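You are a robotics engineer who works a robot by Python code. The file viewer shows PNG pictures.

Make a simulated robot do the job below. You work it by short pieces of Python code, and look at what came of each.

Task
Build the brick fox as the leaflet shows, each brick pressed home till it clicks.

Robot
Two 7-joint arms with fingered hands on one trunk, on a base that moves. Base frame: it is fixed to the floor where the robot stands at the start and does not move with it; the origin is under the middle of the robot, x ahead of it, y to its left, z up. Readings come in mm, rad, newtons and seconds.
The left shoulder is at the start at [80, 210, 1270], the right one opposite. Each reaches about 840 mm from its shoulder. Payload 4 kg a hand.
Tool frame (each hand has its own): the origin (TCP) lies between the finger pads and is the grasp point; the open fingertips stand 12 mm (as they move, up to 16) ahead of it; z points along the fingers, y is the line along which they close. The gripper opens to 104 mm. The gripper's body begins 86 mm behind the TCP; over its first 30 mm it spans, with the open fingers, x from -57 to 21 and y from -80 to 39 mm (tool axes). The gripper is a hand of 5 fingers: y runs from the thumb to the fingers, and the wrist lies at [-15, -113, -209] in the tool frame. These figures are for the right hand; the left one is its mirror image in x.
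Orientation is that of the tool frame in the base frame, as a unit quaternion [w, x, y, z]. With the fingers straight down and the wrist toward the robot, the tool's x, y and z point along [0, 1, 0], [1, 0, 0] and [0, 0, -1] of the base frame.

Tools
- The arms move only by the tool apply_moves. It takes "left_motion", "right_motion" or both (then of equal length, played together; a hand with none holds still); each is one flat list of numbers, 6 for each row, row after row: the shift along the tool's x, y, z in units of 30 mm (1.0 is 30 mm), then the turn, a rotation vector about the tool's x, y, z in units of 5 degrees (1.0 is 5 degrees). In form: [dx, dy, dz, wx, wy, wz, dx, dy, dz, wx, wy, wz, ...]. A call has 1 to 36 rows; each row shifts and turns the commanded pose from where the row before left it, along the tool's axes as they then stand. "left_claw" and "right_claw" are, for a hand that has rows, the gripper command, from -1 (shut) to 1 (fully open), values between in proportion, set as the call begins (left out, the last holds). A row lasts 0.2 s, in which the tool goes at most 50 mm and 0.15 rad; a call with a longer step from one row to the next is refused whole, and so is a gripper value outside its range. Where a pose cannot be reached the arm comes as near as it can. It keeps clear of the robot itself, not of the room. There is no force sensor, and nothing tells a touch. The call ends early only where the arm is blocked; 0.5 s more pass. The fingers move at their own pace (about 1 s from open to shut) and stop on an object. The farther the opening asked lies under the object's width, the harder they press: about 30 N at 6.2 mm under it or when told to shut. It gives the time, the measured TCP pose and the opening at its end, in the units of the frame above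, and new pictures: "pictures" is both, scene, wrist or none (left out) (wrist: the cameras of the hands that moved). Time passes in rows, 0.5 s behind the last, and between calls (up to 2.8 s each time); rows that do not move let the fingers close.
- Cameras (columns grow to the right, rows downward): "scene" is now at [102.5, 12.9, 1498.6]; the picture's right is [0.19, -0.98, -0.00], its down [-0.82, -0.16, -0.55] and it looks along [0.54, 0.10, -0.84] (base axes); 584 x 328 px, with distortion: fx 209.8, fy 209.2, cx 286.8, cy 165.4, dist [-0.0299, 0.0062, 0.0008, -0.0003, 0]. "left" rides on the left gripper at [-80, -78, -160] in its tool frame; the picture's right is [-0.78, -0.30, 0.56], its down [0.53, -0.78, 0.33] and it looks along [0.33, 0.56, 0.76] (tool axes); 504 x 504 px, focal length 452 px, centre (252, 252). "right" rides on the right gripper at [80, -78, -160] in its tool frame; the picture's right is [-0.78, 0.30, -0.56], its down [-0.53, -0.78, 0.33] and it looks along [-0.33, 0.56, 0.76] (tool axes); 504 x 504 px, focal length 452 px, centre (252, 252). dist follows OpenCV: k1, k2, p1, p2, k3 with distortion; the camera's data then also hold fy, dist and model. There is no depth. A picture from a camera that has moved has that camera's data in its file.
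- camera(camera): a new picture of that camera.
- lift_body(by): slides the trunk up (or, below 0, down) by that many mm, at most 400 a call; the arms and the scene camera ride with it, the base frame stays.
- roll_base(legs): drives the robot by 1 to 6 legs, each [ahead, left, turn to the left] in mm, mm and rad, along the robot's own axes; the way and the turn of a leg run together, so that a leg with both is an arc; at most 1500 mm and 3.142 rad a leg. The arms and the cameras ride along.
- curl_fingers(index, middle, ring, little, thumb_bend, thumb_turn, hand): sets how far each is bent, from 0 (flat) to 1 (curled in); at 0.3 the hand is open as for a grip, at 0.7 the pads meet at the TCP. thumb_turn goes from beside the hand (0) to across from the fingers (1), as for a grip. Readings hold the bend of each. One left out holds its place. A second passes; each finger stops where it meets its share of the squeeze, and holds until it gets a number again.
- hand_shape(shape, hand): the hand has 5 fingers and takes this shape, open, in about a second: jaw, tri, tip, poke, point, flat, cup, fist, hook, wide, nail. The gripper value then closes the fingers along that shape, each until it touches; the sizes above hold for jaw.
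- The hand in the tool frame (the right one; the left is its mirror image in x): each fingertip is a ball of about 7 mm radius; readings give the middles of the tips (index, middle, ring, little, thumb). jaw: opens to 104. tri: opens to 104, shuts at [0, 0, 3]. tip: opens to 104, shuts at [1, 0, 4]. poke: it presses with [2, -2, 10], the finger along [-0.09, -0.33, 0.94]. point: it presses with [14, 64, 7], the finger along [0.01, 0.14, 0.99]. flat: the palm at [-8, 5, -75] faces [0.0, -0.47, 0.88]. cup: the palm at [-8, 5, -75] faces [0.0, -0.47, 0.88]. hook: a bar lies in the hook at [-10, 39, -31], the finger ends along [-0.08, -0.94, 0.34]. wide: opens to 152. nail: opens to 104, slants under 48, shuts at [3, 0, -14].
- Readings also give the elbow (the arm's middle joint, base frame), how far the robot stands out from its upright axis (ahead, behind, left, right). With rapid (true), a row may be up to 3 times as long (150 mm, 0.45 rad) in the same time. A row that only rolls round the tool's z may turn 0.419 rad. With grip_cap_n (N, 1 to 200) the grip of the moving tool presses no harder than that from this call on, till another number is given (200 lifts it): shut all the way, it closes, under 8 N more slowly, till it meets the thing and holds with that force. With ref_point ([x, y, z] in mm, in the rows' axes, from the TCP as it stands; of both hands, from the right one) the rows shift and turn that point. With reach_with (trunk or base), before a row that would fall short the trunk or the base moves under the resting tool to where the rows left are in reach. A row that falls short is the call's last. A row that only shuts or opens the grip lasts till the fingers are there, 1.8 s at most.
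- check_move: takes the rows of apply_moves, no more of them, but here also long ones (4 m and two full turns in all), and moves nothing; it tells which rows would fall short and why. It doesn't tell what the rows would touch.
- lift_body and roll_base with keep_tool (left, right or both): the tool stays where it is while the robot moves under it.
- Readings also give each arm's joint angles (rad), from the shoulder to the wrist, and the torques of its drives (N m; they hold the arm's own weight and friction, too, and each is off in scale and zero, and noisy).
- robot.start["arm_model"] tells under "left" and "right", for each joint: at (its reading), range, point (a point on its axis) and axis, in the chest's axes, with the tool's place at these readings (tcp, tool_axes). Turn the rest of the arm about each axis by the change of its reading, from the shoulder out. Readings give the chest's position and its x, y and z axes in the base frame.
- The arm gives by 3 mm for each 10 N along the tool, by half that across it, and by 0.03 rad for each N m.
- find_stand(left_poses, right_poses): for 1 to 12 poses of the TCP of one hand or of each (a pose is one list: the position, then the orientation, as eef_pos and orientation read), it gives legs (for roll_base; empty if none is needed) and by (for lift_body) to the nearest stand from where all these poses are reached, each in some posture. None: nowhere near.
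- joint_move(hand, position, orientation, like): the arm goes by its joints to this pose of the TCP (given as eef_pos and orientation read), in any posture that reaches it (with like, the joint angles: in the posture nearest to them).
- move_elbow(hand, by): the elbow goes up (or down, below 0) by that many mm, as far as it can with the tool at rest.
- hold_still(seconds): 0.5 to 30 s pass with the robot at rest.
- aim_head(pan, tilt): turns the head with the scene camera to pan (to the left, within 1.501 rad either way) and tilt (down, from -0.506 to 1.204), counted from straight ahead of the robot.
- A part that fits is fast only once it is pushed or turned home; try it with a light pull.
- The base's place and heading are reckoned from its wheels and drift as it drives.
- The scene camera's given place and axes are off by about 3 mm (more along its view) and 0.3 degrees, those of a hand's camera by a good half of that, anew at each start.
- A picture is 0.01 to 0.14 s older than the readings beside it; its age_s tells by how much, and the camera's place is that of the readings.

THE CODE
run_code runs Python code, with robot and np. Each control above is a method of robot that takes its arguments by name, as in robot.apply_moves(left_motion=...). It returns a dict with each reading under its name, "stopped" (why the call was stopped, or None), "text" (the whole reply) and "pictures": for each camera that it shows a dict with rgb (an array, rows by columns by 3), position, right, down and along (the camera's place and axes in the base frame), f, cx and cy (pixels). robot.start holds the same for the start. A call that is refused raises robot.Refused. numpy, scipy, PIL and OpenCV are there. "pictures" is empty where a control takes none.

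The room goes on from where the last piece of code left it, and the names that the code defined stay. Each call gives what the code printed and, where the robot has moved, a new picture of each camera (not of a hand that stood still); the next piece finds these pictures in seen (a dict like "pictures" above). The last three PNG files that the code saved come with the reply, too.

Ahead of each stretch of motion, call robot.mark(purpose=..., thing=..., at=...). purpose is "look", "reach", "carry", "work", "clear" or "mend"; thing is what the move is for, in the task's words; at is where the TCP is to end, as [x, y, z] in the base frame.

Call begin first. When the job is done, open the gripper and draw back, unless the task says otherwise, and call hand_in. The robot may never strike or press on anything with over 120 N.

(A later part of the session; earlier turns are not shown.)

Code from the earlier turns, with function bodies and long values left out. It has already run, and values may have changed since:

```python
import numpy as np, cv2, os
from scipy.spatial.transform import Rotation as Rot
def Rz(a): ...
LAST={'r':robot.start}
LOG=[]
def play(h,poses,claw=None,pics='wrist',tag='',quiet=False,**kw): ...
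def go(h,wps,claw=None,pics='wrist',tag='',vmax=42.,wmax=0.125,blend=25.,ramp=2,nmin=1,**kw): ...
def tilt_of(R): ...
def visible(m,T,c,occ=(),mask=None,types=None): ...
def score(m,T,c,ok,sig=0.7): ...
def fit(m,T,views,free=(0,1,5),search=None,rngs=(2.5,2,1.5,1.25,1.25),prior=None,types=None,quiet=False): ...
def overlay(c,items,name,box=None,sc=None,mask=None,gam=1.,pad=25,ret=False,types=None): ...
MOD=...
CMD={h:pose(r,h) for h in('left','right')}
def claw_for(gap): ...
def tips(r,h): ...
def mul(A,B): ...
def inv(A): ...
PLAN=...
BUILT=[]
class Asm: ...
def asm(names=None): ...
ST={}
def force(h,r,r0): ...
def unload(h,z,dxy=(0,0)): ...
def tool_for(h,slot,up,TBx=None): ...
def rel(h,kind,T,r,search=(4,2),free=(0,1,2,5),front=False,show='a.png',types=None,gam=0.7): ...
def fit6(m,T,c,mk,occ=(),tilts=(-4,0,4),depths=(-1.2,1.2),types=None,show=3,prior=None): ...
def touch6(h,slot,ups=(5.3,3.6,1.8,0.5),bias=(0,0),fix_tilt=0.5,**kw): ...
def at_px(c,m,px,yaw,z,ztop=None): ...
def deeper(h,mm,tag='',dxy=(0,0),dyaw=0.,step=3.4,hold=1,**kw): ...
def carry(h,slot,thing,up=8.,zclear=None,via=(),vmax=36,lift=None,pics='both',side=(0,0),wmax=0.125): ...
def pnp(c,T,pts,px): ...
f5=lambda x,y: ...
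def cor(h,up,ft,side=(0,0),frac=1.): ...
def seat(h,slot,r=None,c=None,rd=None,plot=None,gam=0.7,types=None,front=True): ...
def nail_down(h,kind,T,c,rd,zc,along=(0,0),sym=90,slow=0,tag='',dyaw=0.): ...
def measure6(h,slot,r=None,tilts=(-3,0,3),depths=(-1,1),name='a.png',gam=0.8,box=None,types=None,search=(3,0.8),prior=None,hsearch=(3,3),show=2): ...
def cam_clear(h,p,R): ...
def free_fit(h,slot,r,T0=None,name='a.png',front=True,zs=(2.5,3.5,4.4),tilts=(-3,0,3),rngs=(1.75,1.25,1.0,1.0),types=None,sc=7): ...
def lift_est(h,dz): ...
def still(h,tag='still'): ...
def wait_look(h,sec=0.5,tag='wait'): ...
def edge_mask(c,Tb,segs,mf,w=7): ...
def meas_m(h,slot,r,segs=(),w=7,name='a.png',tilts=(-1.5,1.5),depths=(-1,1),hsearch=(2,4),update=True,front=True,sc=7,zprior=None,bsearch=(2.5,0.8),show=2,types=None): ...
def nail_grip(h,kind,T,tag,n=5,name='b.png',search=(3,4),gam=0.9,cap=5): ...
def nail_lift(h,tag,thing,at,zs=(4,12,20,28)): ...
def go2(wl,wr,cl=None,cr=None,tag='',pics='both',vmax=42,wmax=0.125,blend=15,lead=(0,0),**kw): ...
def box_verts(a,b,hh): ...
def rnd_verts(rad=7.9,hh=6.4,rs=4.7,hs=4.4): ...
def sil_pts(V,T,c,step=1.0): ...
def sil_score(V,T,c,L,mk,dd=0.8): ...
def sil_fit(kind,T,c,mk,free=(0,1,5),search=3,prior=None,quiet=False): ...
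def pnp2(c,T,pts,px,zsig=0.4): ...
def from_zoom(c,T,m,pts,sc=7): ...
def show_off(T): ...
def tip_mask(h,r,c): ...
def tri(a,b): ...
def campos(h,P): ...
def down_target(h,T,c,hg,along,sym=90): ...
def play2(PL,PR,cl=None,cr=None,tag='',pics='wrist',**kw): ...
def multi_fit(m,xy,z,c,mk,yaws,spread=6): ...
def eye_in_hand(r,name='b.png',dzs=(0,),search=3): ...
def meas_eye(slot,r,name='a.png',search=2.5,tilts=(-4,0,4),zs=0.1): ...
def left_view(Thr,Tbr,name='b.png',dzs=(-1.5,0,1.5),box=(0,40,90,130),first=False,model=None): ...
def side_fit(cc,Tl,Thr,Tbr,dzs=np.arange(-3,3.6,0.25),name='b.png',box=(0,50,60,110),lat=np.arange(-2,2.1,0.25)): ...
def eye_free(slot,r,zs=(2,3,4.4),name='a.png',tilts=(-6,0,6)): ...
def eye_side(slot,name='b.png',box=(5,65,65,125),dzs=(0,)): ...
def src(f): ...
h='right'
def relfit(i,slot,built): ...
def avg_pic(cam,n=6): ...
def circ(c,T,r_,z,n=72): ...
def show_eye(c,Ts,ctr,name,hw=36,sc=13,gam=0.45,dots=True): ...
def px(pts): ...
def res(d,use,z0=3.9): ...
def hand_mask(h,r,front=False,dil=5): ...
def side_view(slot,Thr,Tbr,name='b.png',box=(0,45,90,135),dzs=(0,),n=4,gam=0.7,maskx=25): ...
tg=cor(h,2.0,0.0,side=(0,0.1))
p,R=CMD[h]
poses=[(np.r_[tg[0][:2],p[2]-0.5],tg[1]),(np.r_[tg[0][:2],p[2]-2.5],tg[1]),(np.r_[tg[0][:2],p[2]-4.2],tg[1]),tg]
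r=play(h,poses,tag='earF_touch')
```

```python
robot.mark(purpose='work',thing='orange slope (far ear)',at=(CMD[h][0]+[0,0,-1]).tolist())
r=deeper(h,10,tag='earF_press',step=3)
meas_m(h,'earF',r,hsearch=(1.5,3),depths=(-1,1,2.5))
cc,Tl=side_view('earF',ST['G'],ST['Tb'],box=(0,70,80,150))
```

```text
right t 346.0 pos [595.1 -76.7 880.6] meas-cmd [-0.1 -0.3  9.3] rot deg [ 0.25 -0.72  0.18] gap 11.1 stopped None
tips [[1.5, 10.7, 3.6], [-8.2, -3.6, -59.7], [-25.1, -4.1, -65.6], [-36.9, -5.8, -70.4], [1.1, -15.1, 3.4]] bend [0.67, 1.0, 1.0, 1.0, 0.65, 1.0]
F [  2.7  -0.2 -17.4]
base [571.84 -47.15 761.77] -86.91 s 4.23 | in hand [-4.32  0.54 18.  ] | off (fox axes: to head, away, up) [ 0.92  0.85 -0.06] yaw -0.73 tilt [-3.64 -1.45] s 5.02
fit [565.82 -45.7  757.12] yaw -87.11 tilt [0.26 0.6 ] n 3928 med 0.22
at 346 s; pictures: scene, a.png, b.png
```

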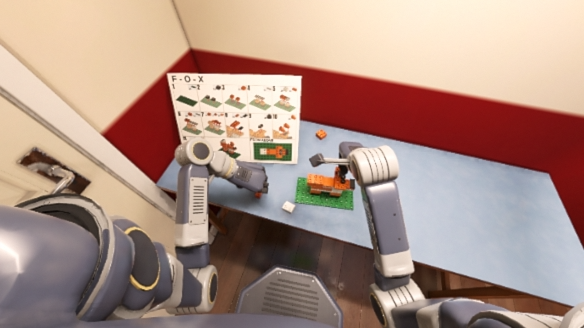

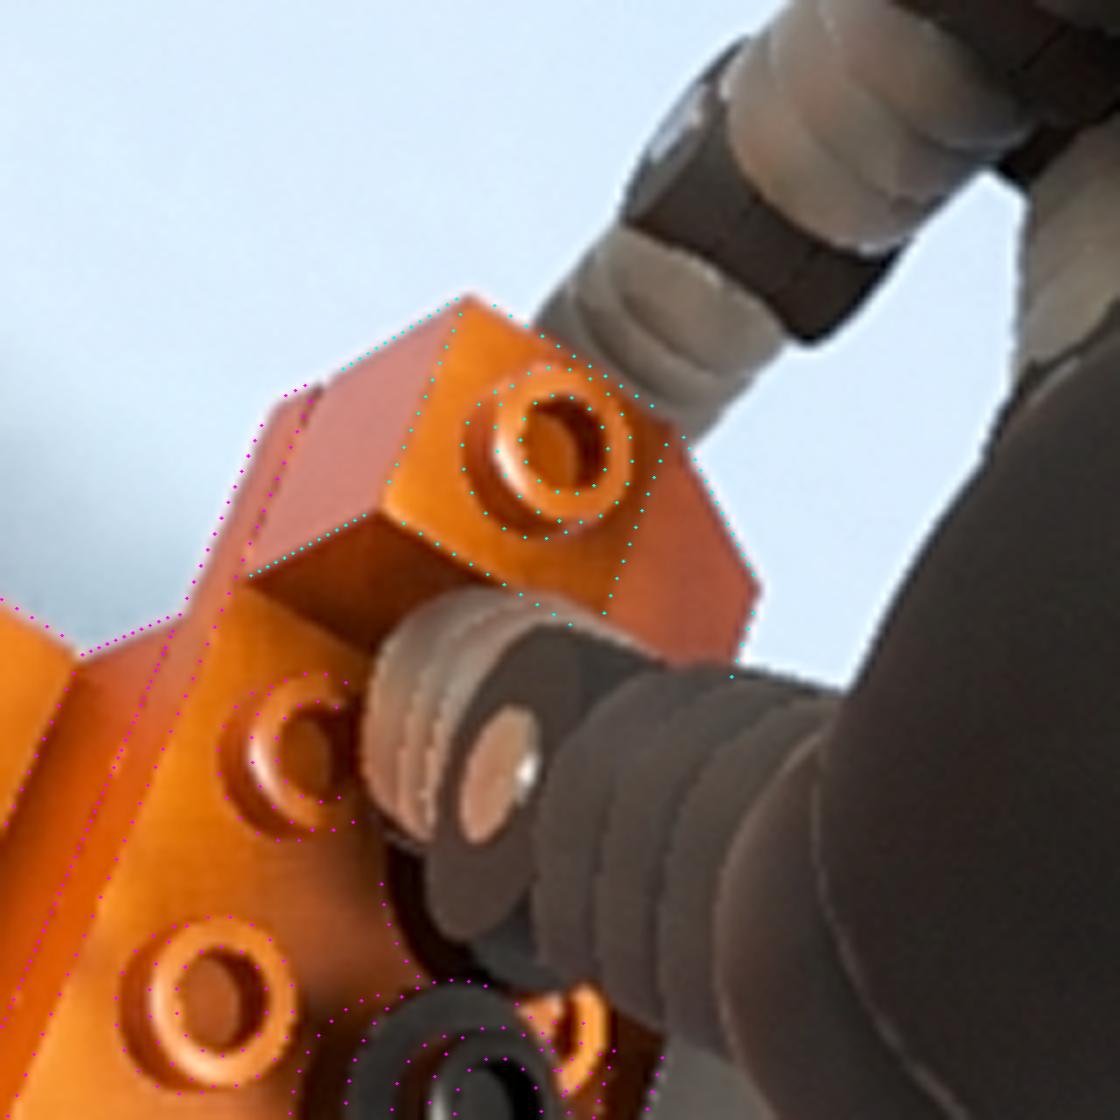

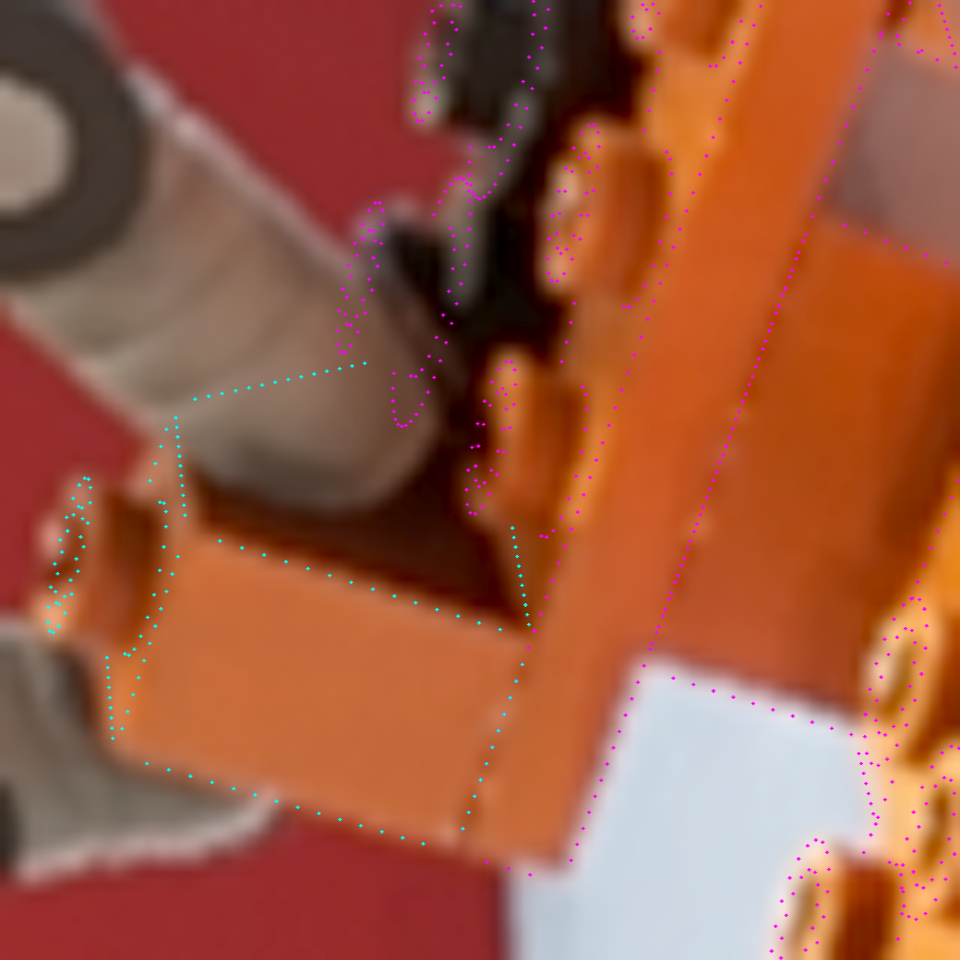

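```python
p,R=CMD[h]
unload(h,880.0); p,R=CMD[h]
r=play(h,[(p,R),(p+[0,0,2],R),(p+[0,0,9],R),(p+[0,0,16],R),(p+[0,0,20],R)],claw=claw_for(22),tag='earF_open'); tips(r,h)
free_fit(h,'earF',r,zs=(0,1,2),tilts=(-3,0,3))
cc,Tl=side_view('earF',ST['G'],ST['Tb'],box=(0,70,80,150))
```

```text
right t 349.1 pos [595.1 -77.2 900.6] meas-cmd [-0.1 -0.8  0.6] rot deg [ 0.31 -0.15  0.02] gap 19.0 stopped None
tips [[0.4, 18.9, 4.9], [-8.8, -4.1, -47.5], [-24.9, -8.0, -55.6], [-36.1, -8.5, -60.8], [0.3, -18.8, 4.1]] bend [0.6, 0.93, 0.95, 0.96, 0.63, 1.0]
base [572.04 -48.07 761.31] -86.80 s 4.27
  s 4.80 off (fox axes) [0.8  0.69 0.  ] yaw -0.79 tilt [-3.87 -1.25]
  s 3.71 off (fox axes) [0.55 0.2  0.69] yaw -0.71 tilt [-3.52  1.57]
  s 3.65 off (fox axes) [0.15 0.18 1.13] yaw -0.25 tilt [-0.21 -1.79]
  tip [-5.7 17.  34.2]  tip [ -4.7 -20.7  33.5]
fit [565.74 -47.71 758.27] yaw -87.16 tilt [0.17 0.41] n 3928 med 0.21
at 349 s; pictures: scene, right, a.png, b.png
```

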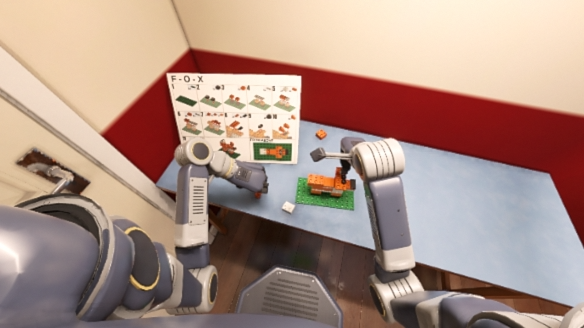

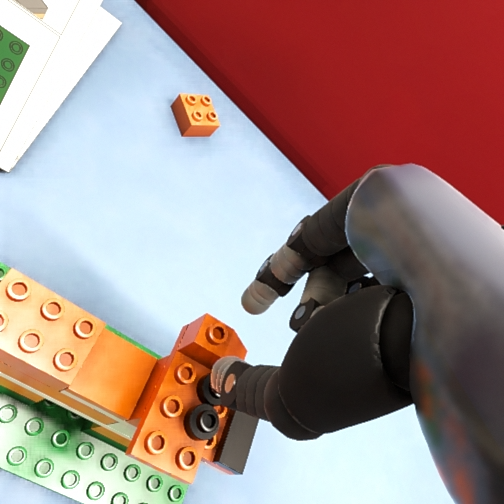

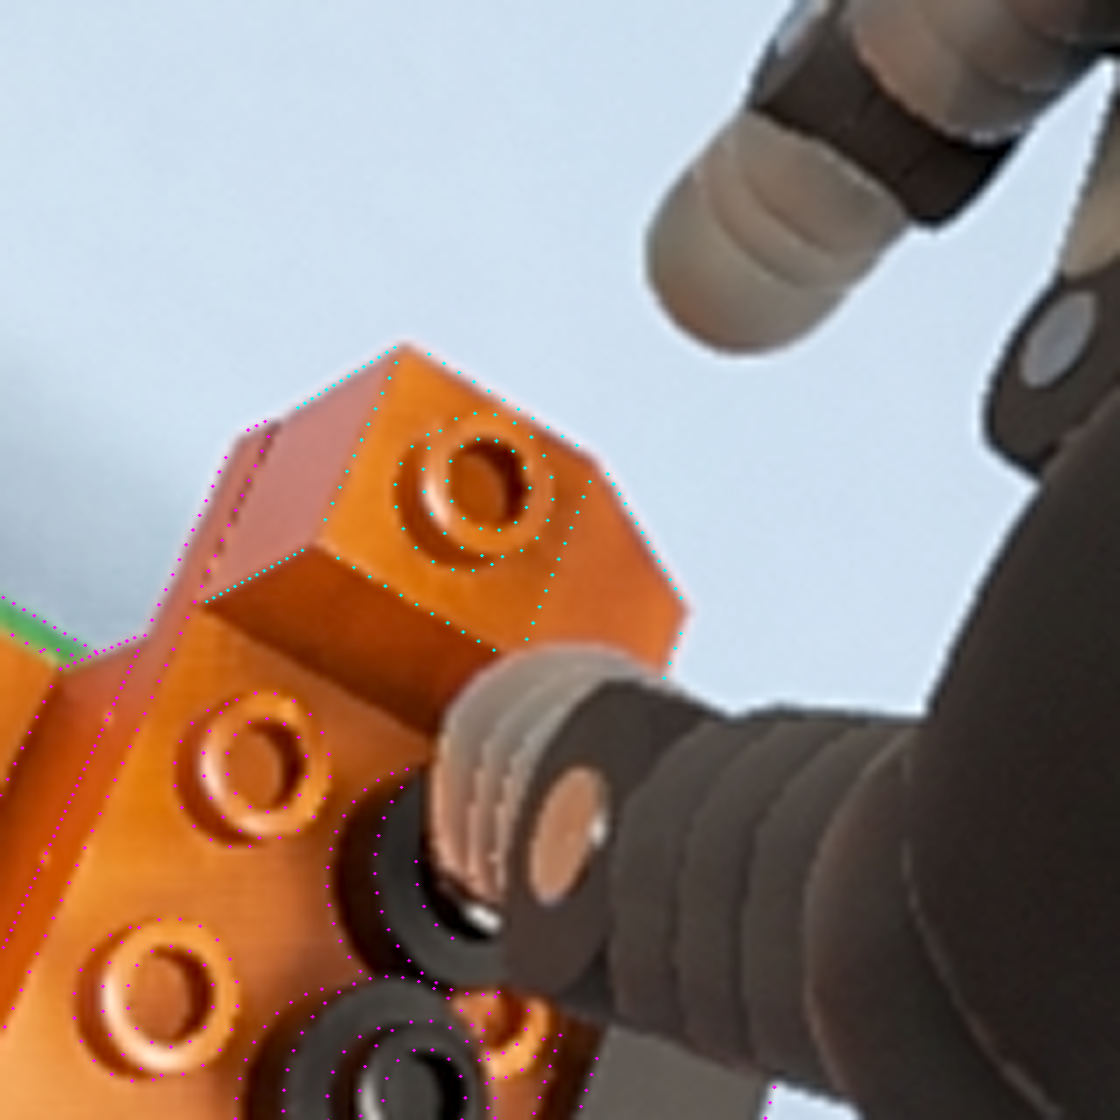

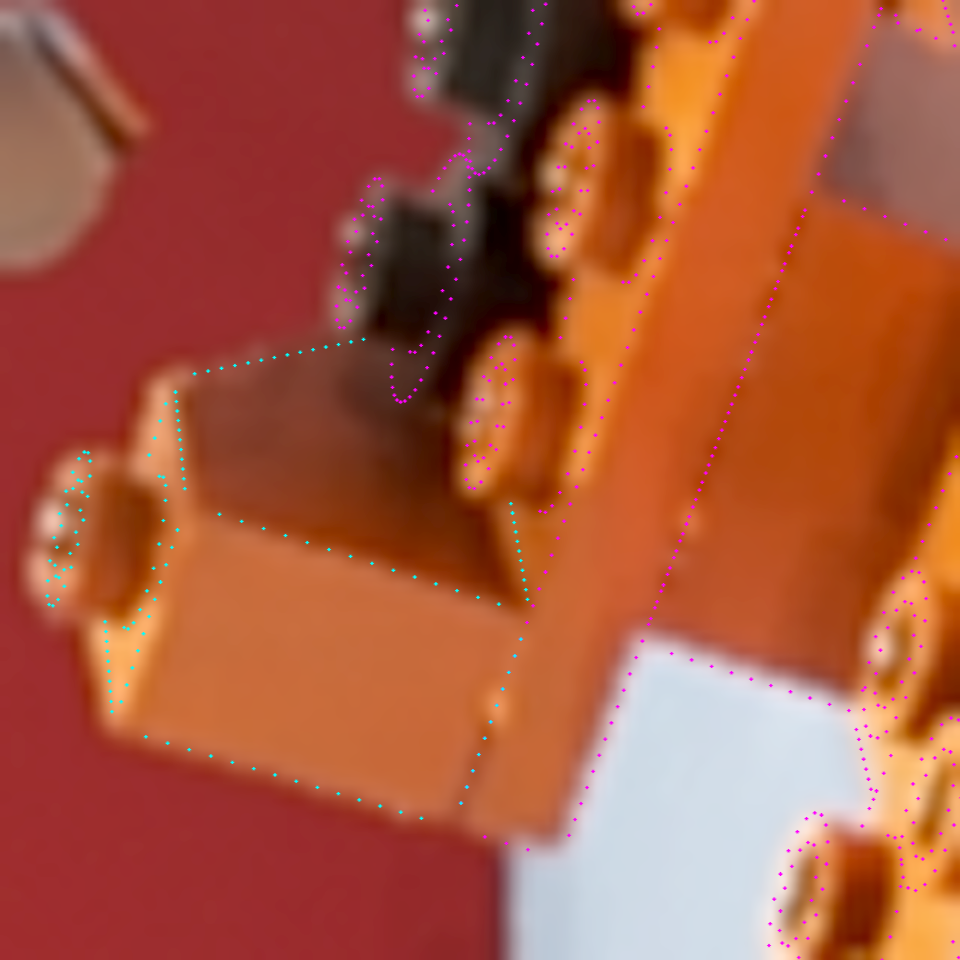

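```python
p,R=CMD[h]; G=ST['G']; sv=G[1]@[6.5,1.3,0]; sv[2]=0; ST['r0']=r
robot.mark(purpose='work',thing='orange slope (far ear)',at=(p+sv+[0,0,-9]).tolist())
r=play(h,[(p+sv*0.4,R),(p+sv*0.8+[0,0,-1],R),(p+sv+[0,0,-3],R),(p+sv+[0,0,-6],R),(p+sv+[0,0,-8],R)],claw=-1,tag='earF_push1'); tips(r,h); print(force(h,r,ST['r0']))
free_fit(h,'earF',r,zs=(0,1,2),tilts=(-3,0,3),front=False)
cc,Tl=side_view('earF',ST['G'],ST['Tb'],box=(0,70,80,150))
```

```text
right t 350.6 pos [596.3 -83.1 895.2] meas-cmd [-0.6 -0.3  3.2] rot deg [ 0.06 -0.07  0.18] gap 0.0 stopped None
tips [[3.2, 3.8, 4.1], [-8.5, -3.6, -51.3], [-24.9, -7.5, -59.2], [-35.7, -8.6, -64.9], [0.6, -4.8, 2.6]] bend [0.7, 0.96, 0.98, 0.99, 0.7, 1.0]
[-1.4 -0.5 -0.5]
base [571.9  -48.85 759.86] -86.93 s 4.35
  s 4.70 off (fox axes) [0.62 0.67 0.26] yaw -0.51 tilt [-3.77 -1.21]
  s 3.84 off (fox axes) [0.54 0.36 0.68] yaw -0.39 tilt [-3.74  1.32]
  s 3.64 off (fox axes) [0.24 0.06 1.32] yaw -0.54 tilt [-2.78  1.26]
  tip [-2.3  3.5 27.5]  tip [ 0.5 -5.1 28.7]
fit [565.69 -47.58 758.34] yaw -87.15 tilt [0.19 0.44] n 3941 med 0.21
at 351 s; pictures: scene, right, a.png, b.png
```

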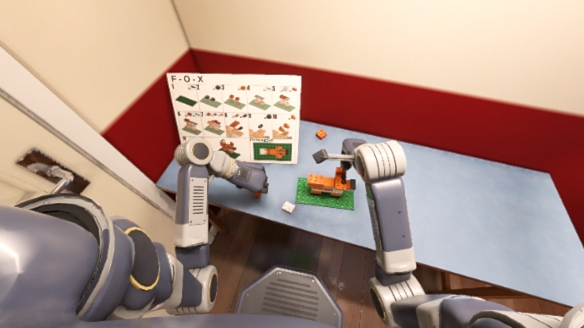

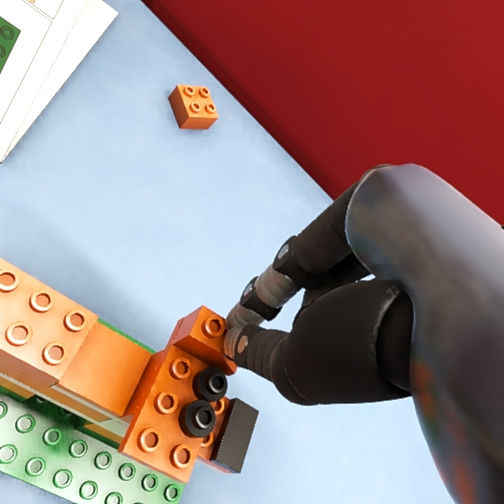

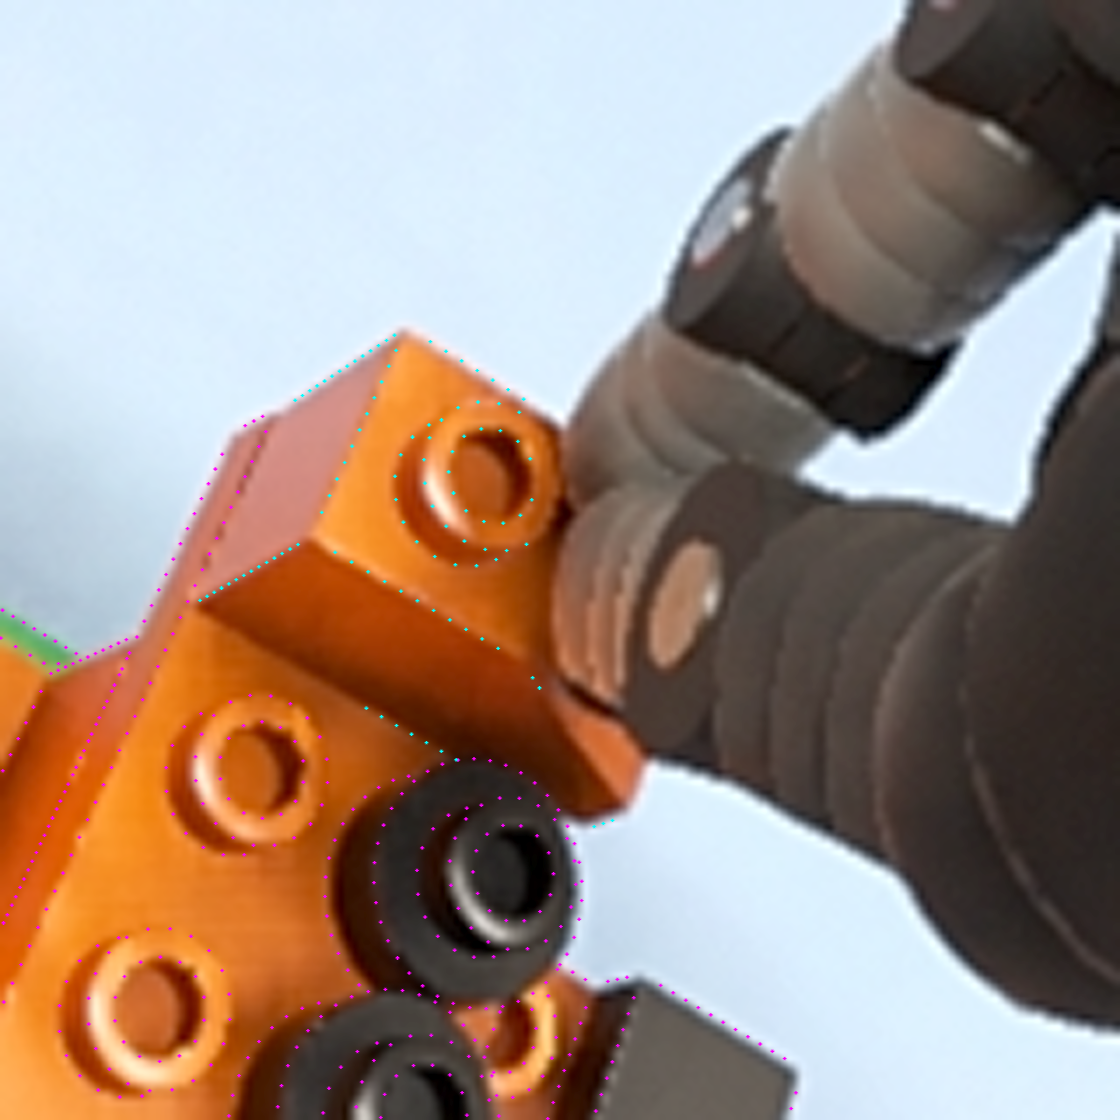

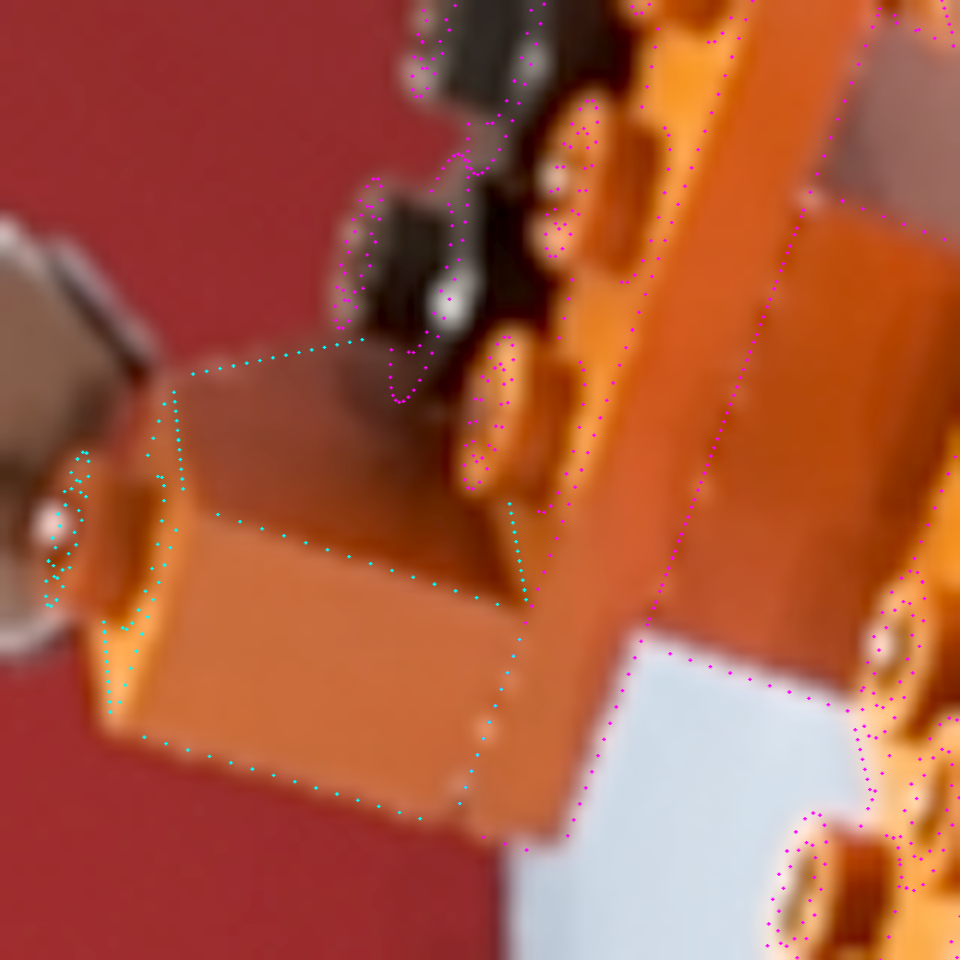

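```python
r=deeper(h,10,tag='earF_press2',step=3,dxy=(0,-0.6))
free_fit(h,'earF',r,zs=(0,1,2),tilts=(-3,0,3),front=False)
cc,Tl=side_view('earF',ST['G'],ST['Tb'],box=(0,70,80,150))
```

```text
right t 351.8 pos [598.7 -85.1 889.3] meas-cmd [ 1.8 -1.7  7.3] rot deg [ 0.18 -0.96 -0.14] gap 0.0 stopped None
tips [[6.0, 3.4, 3.6], [-8.5, -2.4, -59.2], [-24.8, -4.8, -65.2], [-36.3, -5.5, -70.1], [0.6, -4.8, 2.6]] bend [0.7, 1.0, 1.0, 1.0, 0.7, 1.0]
F [ -1.8   3.4 -12.5]
base [571.04 -47.   760.19] -86.81 s 4.12
  s 4.67 off (fox axes) [ 0.34  0.66 -0.47] yaw -0.28 tilt [-0.88  1.2 ]
  s 4.62 off (fox axes) [0.21 0.39 0.12] yaw -0.49 tilt [-1.13  1.06]
  s 4.53 off (fox axes) [0.09 0.17 0.66] yaw -0.62 tilt [-1.32  0.9 ]
  tip [-1.3  5.5 24.1]  tip [ 4.2 -2.7 24.7]
fit [565.   -45.93 758.39] yaw -87.08 tilt [0.15 0.61] n 3926 med 0.23
at 352 s; pictures: scene, right, a.png, b.png
```

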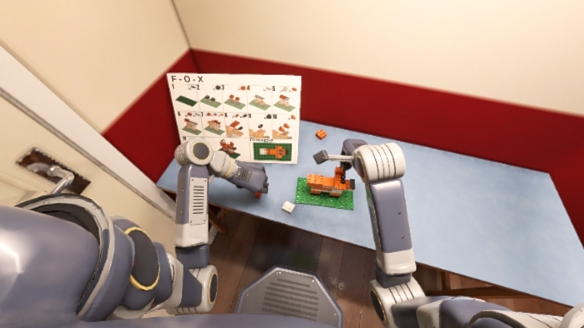

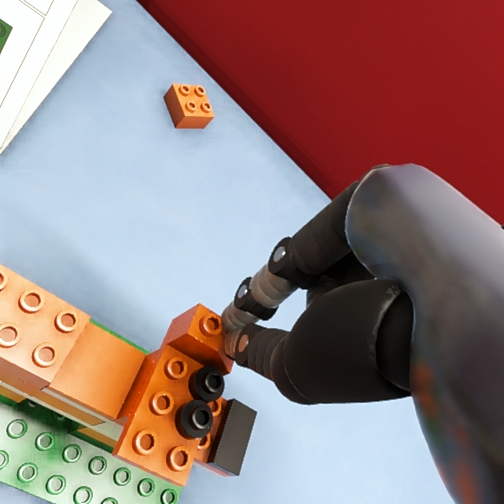

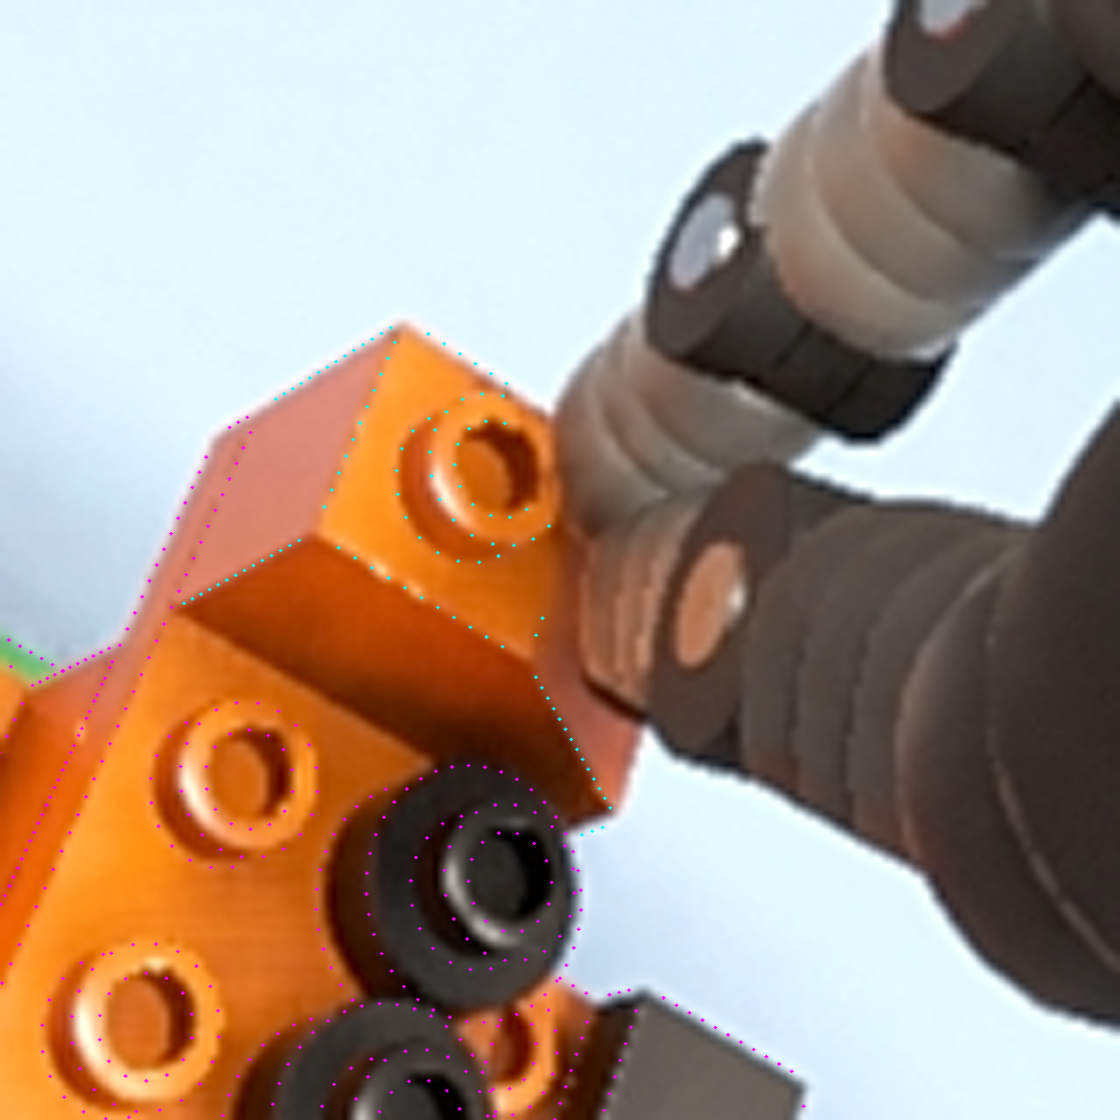

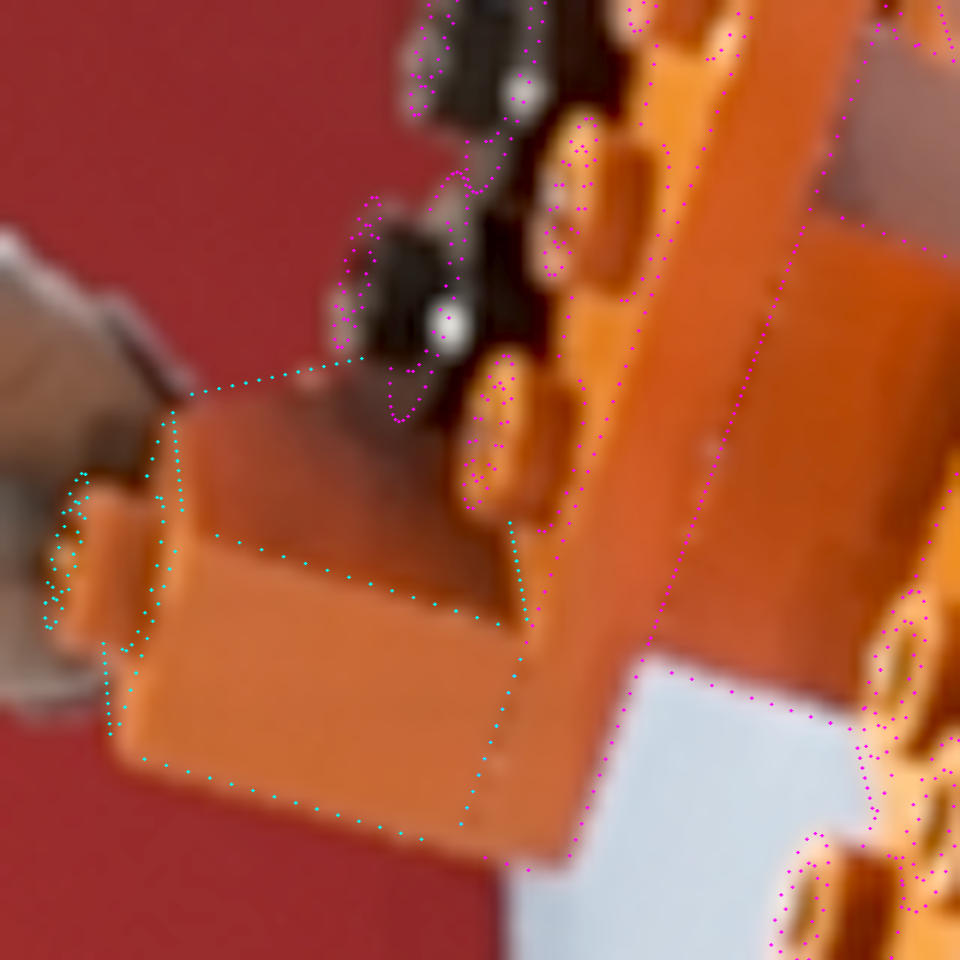

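```python
p,R=CMD[h]; BUILT.append('earF')
robot.mark(purpose='clear',thing='orange slope (far ear)',at=[p[0],p[1],922.])
r=play(h,[(p+[0,0,5],R),(p+[0,0,12],R),(p+[0,0,24],R),(p+[0,0,40],R)],tag='earF_up')
free_fit(h,'earF',r,zs=(0,1,2),tilts=(-3,0,3),front=False)
cc,Tl=side_view('earF',ST['G'],ST['Tb'],box=(0,55,95,150))
```

```text
right t 353.1 pos [597.3 -83.8 923.5] meas-cmd [ 0.4 -0.4  1.5] rot deg [ 0.07 -0.08  0.01] gap 0.0 stopped None
base [570.13 -47.18 760.52] -86.75 s 4.14
  s 5.04 off (fox axes) [ 0.42  1.06 -1.39] yaw 0.02 tilt [-0.43  1.59]
  s 4.03 off (fox axes) [-0.27  0.48  0.25] yaw 0.70 tilt [3.07 1.08]
  s 4.02 off (fox axes) [-0.01  0.73 -0.4 ] yaw 0.79 tilt [3.01 1.11]
  tip [-2.4  4.5 56.7]  tip [ 4.  -2.1 57.3]
fit [564.57 -45.13 758.46] yaw -87.03 tilt [0.14 0.57] n 3939 med 0.22
at 353 s; pictures: scene, right, a.png, b.png
```

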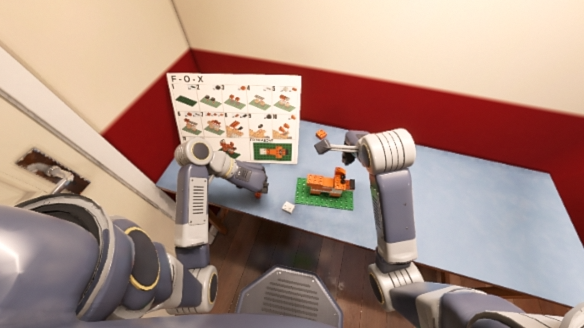

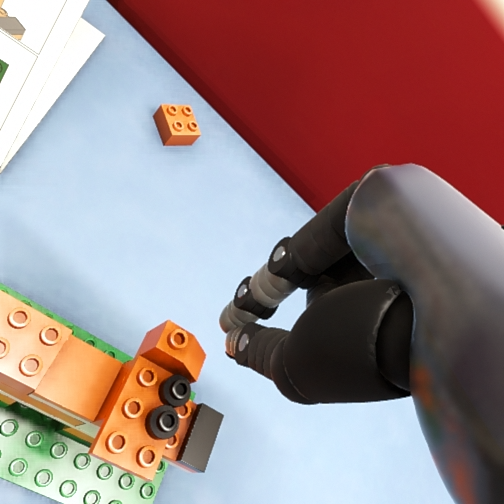

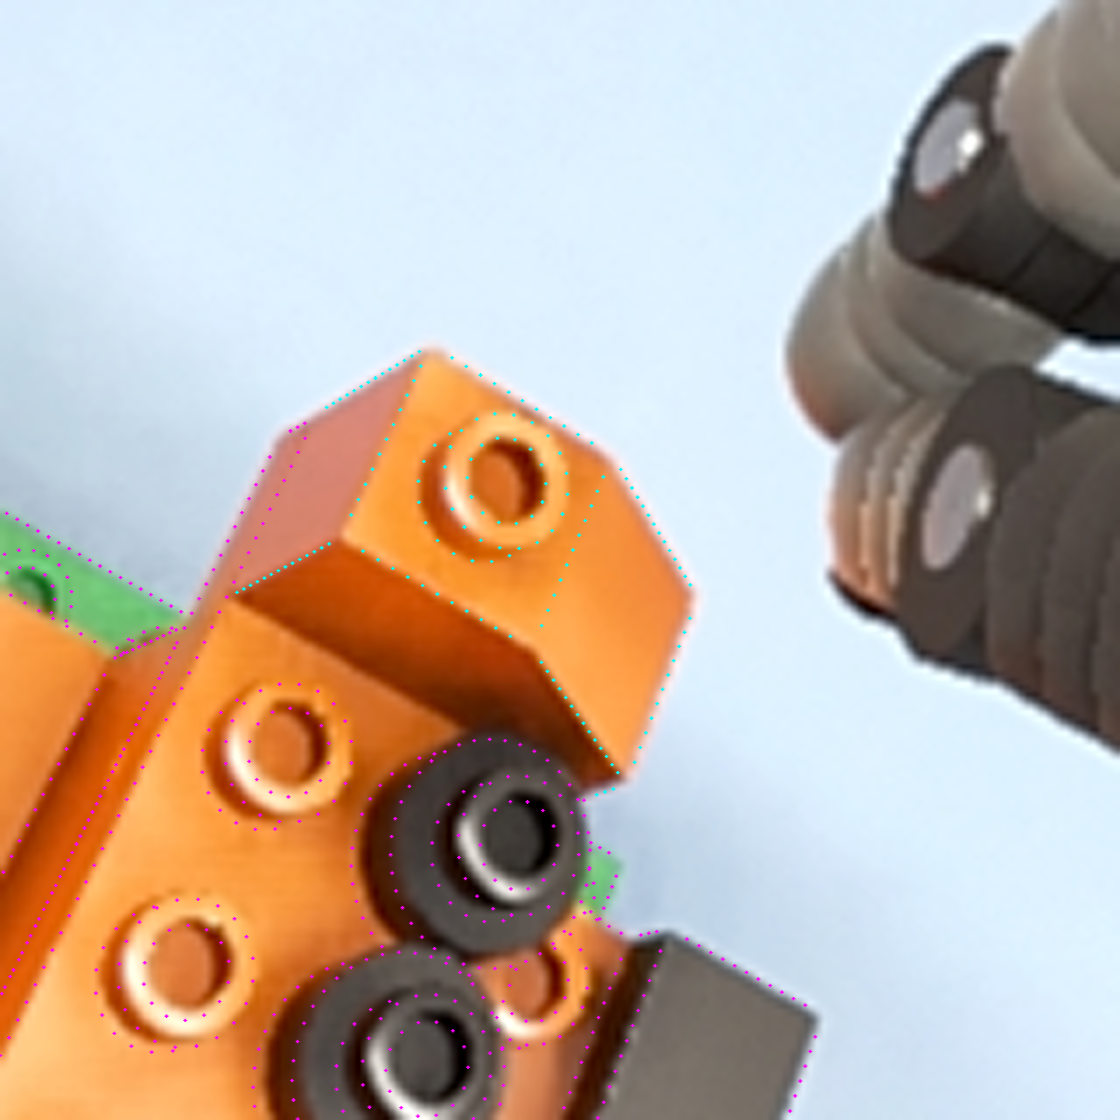

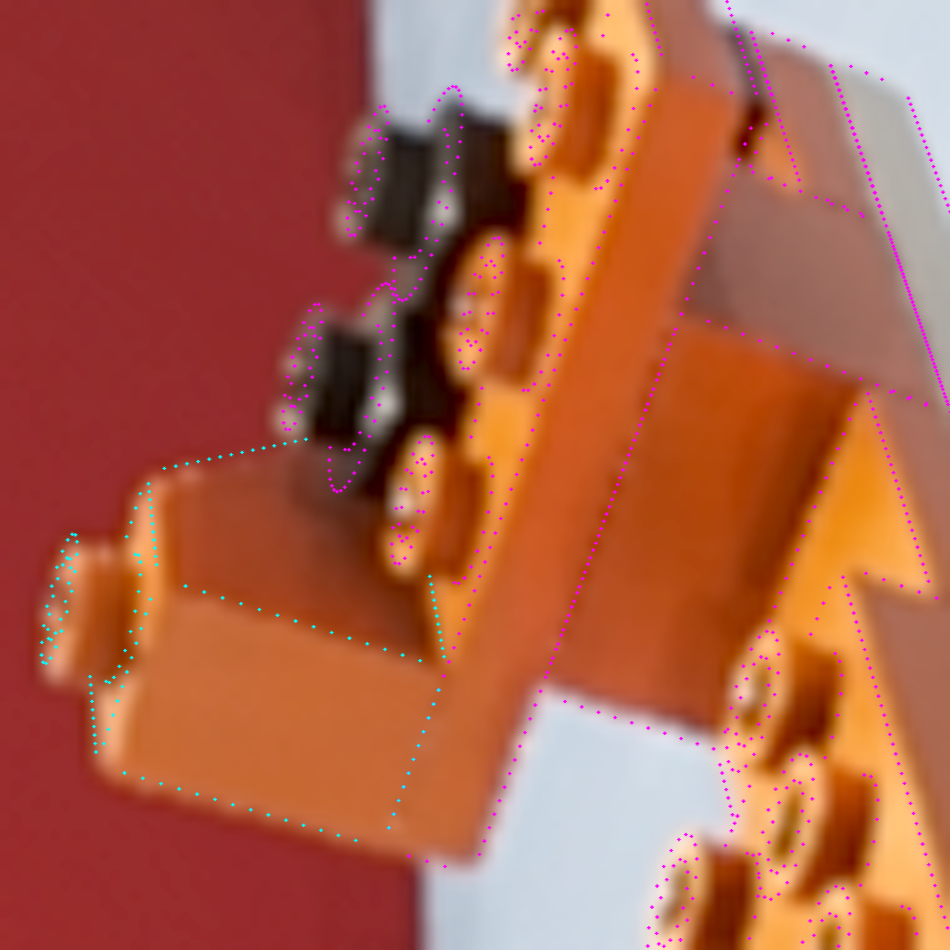

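```python
def group_fit(c,mk,Tb0,names,extra_occ=(),label='',plot=None,box=None,sc=8,search=(2,0.8)):
    rest=[n for n in BUILT if n not in names]; A=asm(rest); B=Asm([(MOD[PLAN[n][0]],PLAN[n][1]) for n in names])
    occB=lambda T:[(MOD[PLAN[n][0]],mul(T,PLAN[n][1])) for n in names]
    occA=lambda T:[(MOD[PLAN[n][0]],mul(T,PLAN[n][1])) for n in rest]
    Ta=fit(A,Tb0,[(c,occB(Tb0)+list(extra_occ),mk)],search=search,quiet=True)
    Ta=fit(A,Ta,[(c,occB(Ta)+list(extra_occ),mk)],free=range(6),prior=(9,9,9,.5,.5,3),rngs=(2.5,2,1.5,1.25),quiet=True)
    # centre the group on its first piece
    P0=PLAN[names[0]][1]; P0=(P0[0],np.eye(3)); Bc=Asm([(MOD[PLAN[n][0]],mul(inv(P0),PLAN[n][1])) for n in names]); G0=mul(Ta,P0)
    Tg=fit(Bc,G0,[(c,list(extra_occ),mk)],free=range(6),prior=(0.4,0.4,1.5,4,4,1),rngs=(2,1.5,1.25,1),quiet=True)
    rel_=mul(inv(G0),Tg); print(label,'group',names[0],'off',np.round(rel_[0],2),'rot (about fox x,y,z)',np.round(Rot.from_matrix(rel_[1]).as_rotvec(degrees=True),2),'s %.2f -> %.2f'%(score(Bc,G0,c,visible(Bc,G0,c,(),mk)),score(Bc,Tg,c,visible(Bc,Tg,c,(),mk))),'base tilt',tilt_of(Ta[1]))
    if plot: overlay(c,[(A,Ta),(Bc,G0)],plot,box=box,sc=sc,gam=0.7,mask=mk)
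    return Ta,Tg
def u8(c): c=dict(c); c['rgb']=np.clip(c['rgb']+.5,0,255).astype(np.uint8); return c
cl=u8(avg_pic('left',6)); mkl=hand_mask('left',r).copy(); mkl[:,:8]=1
group_fit(cl,mkl,ST['TBside'],['brow','eyeN','eyeF','earF'],label='left',plot='a.png',box=(0,35,110,150),sc=9)
crr=u8(avg_pic('right',6))
group_fit(crr,hand_mask('right',r),ST['Tb'],['brow','eyeN','eyeF','earF'],label='right',plot='b.png',box=(80,310,230,490),sc=6)
# same for the picture before the ear was pressed
i=[k for k,l in enumerate(LOG) if l['tag']=='earF_near'][-1]; BUILT.remove('earF')
group_fit(LOG[i]['c'],hand_mask('right',LOG[i]['r']),(np.array([570.94,-47.52,760.44]),Rz(-86.8)),['brow','eyeN','eyeF'],extra_occ=[(MOD['s12'],mul((np.array([570.94,-47.52,768.3]),Rz(-86.8)),PLAN['earF'][1]))],label='before'); BUILT.append('earF')
```

```text
left group brow off [-0.02  0.21  0.26] rot (about fox x,y,z) [-1.08 -0.24  0.  ] s 3.06 -> 3.47 base tilt [0.13 0.49]
right group brow off [0.12 0.36 0.37] rot (about fox x,y,z) [-1.33 -0.36  0.02] s 3.28 -> 4.46 base tilt [0.2  0.35]
before group brow off [0.33 0.05 0.18] rot (about fox x,y,z) [-0.19 -0.3   0.1 ] s 3.32 -> 3.63 base tilt [0.03 0.32]
at 353 s; pictures: a.png, b.png
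```

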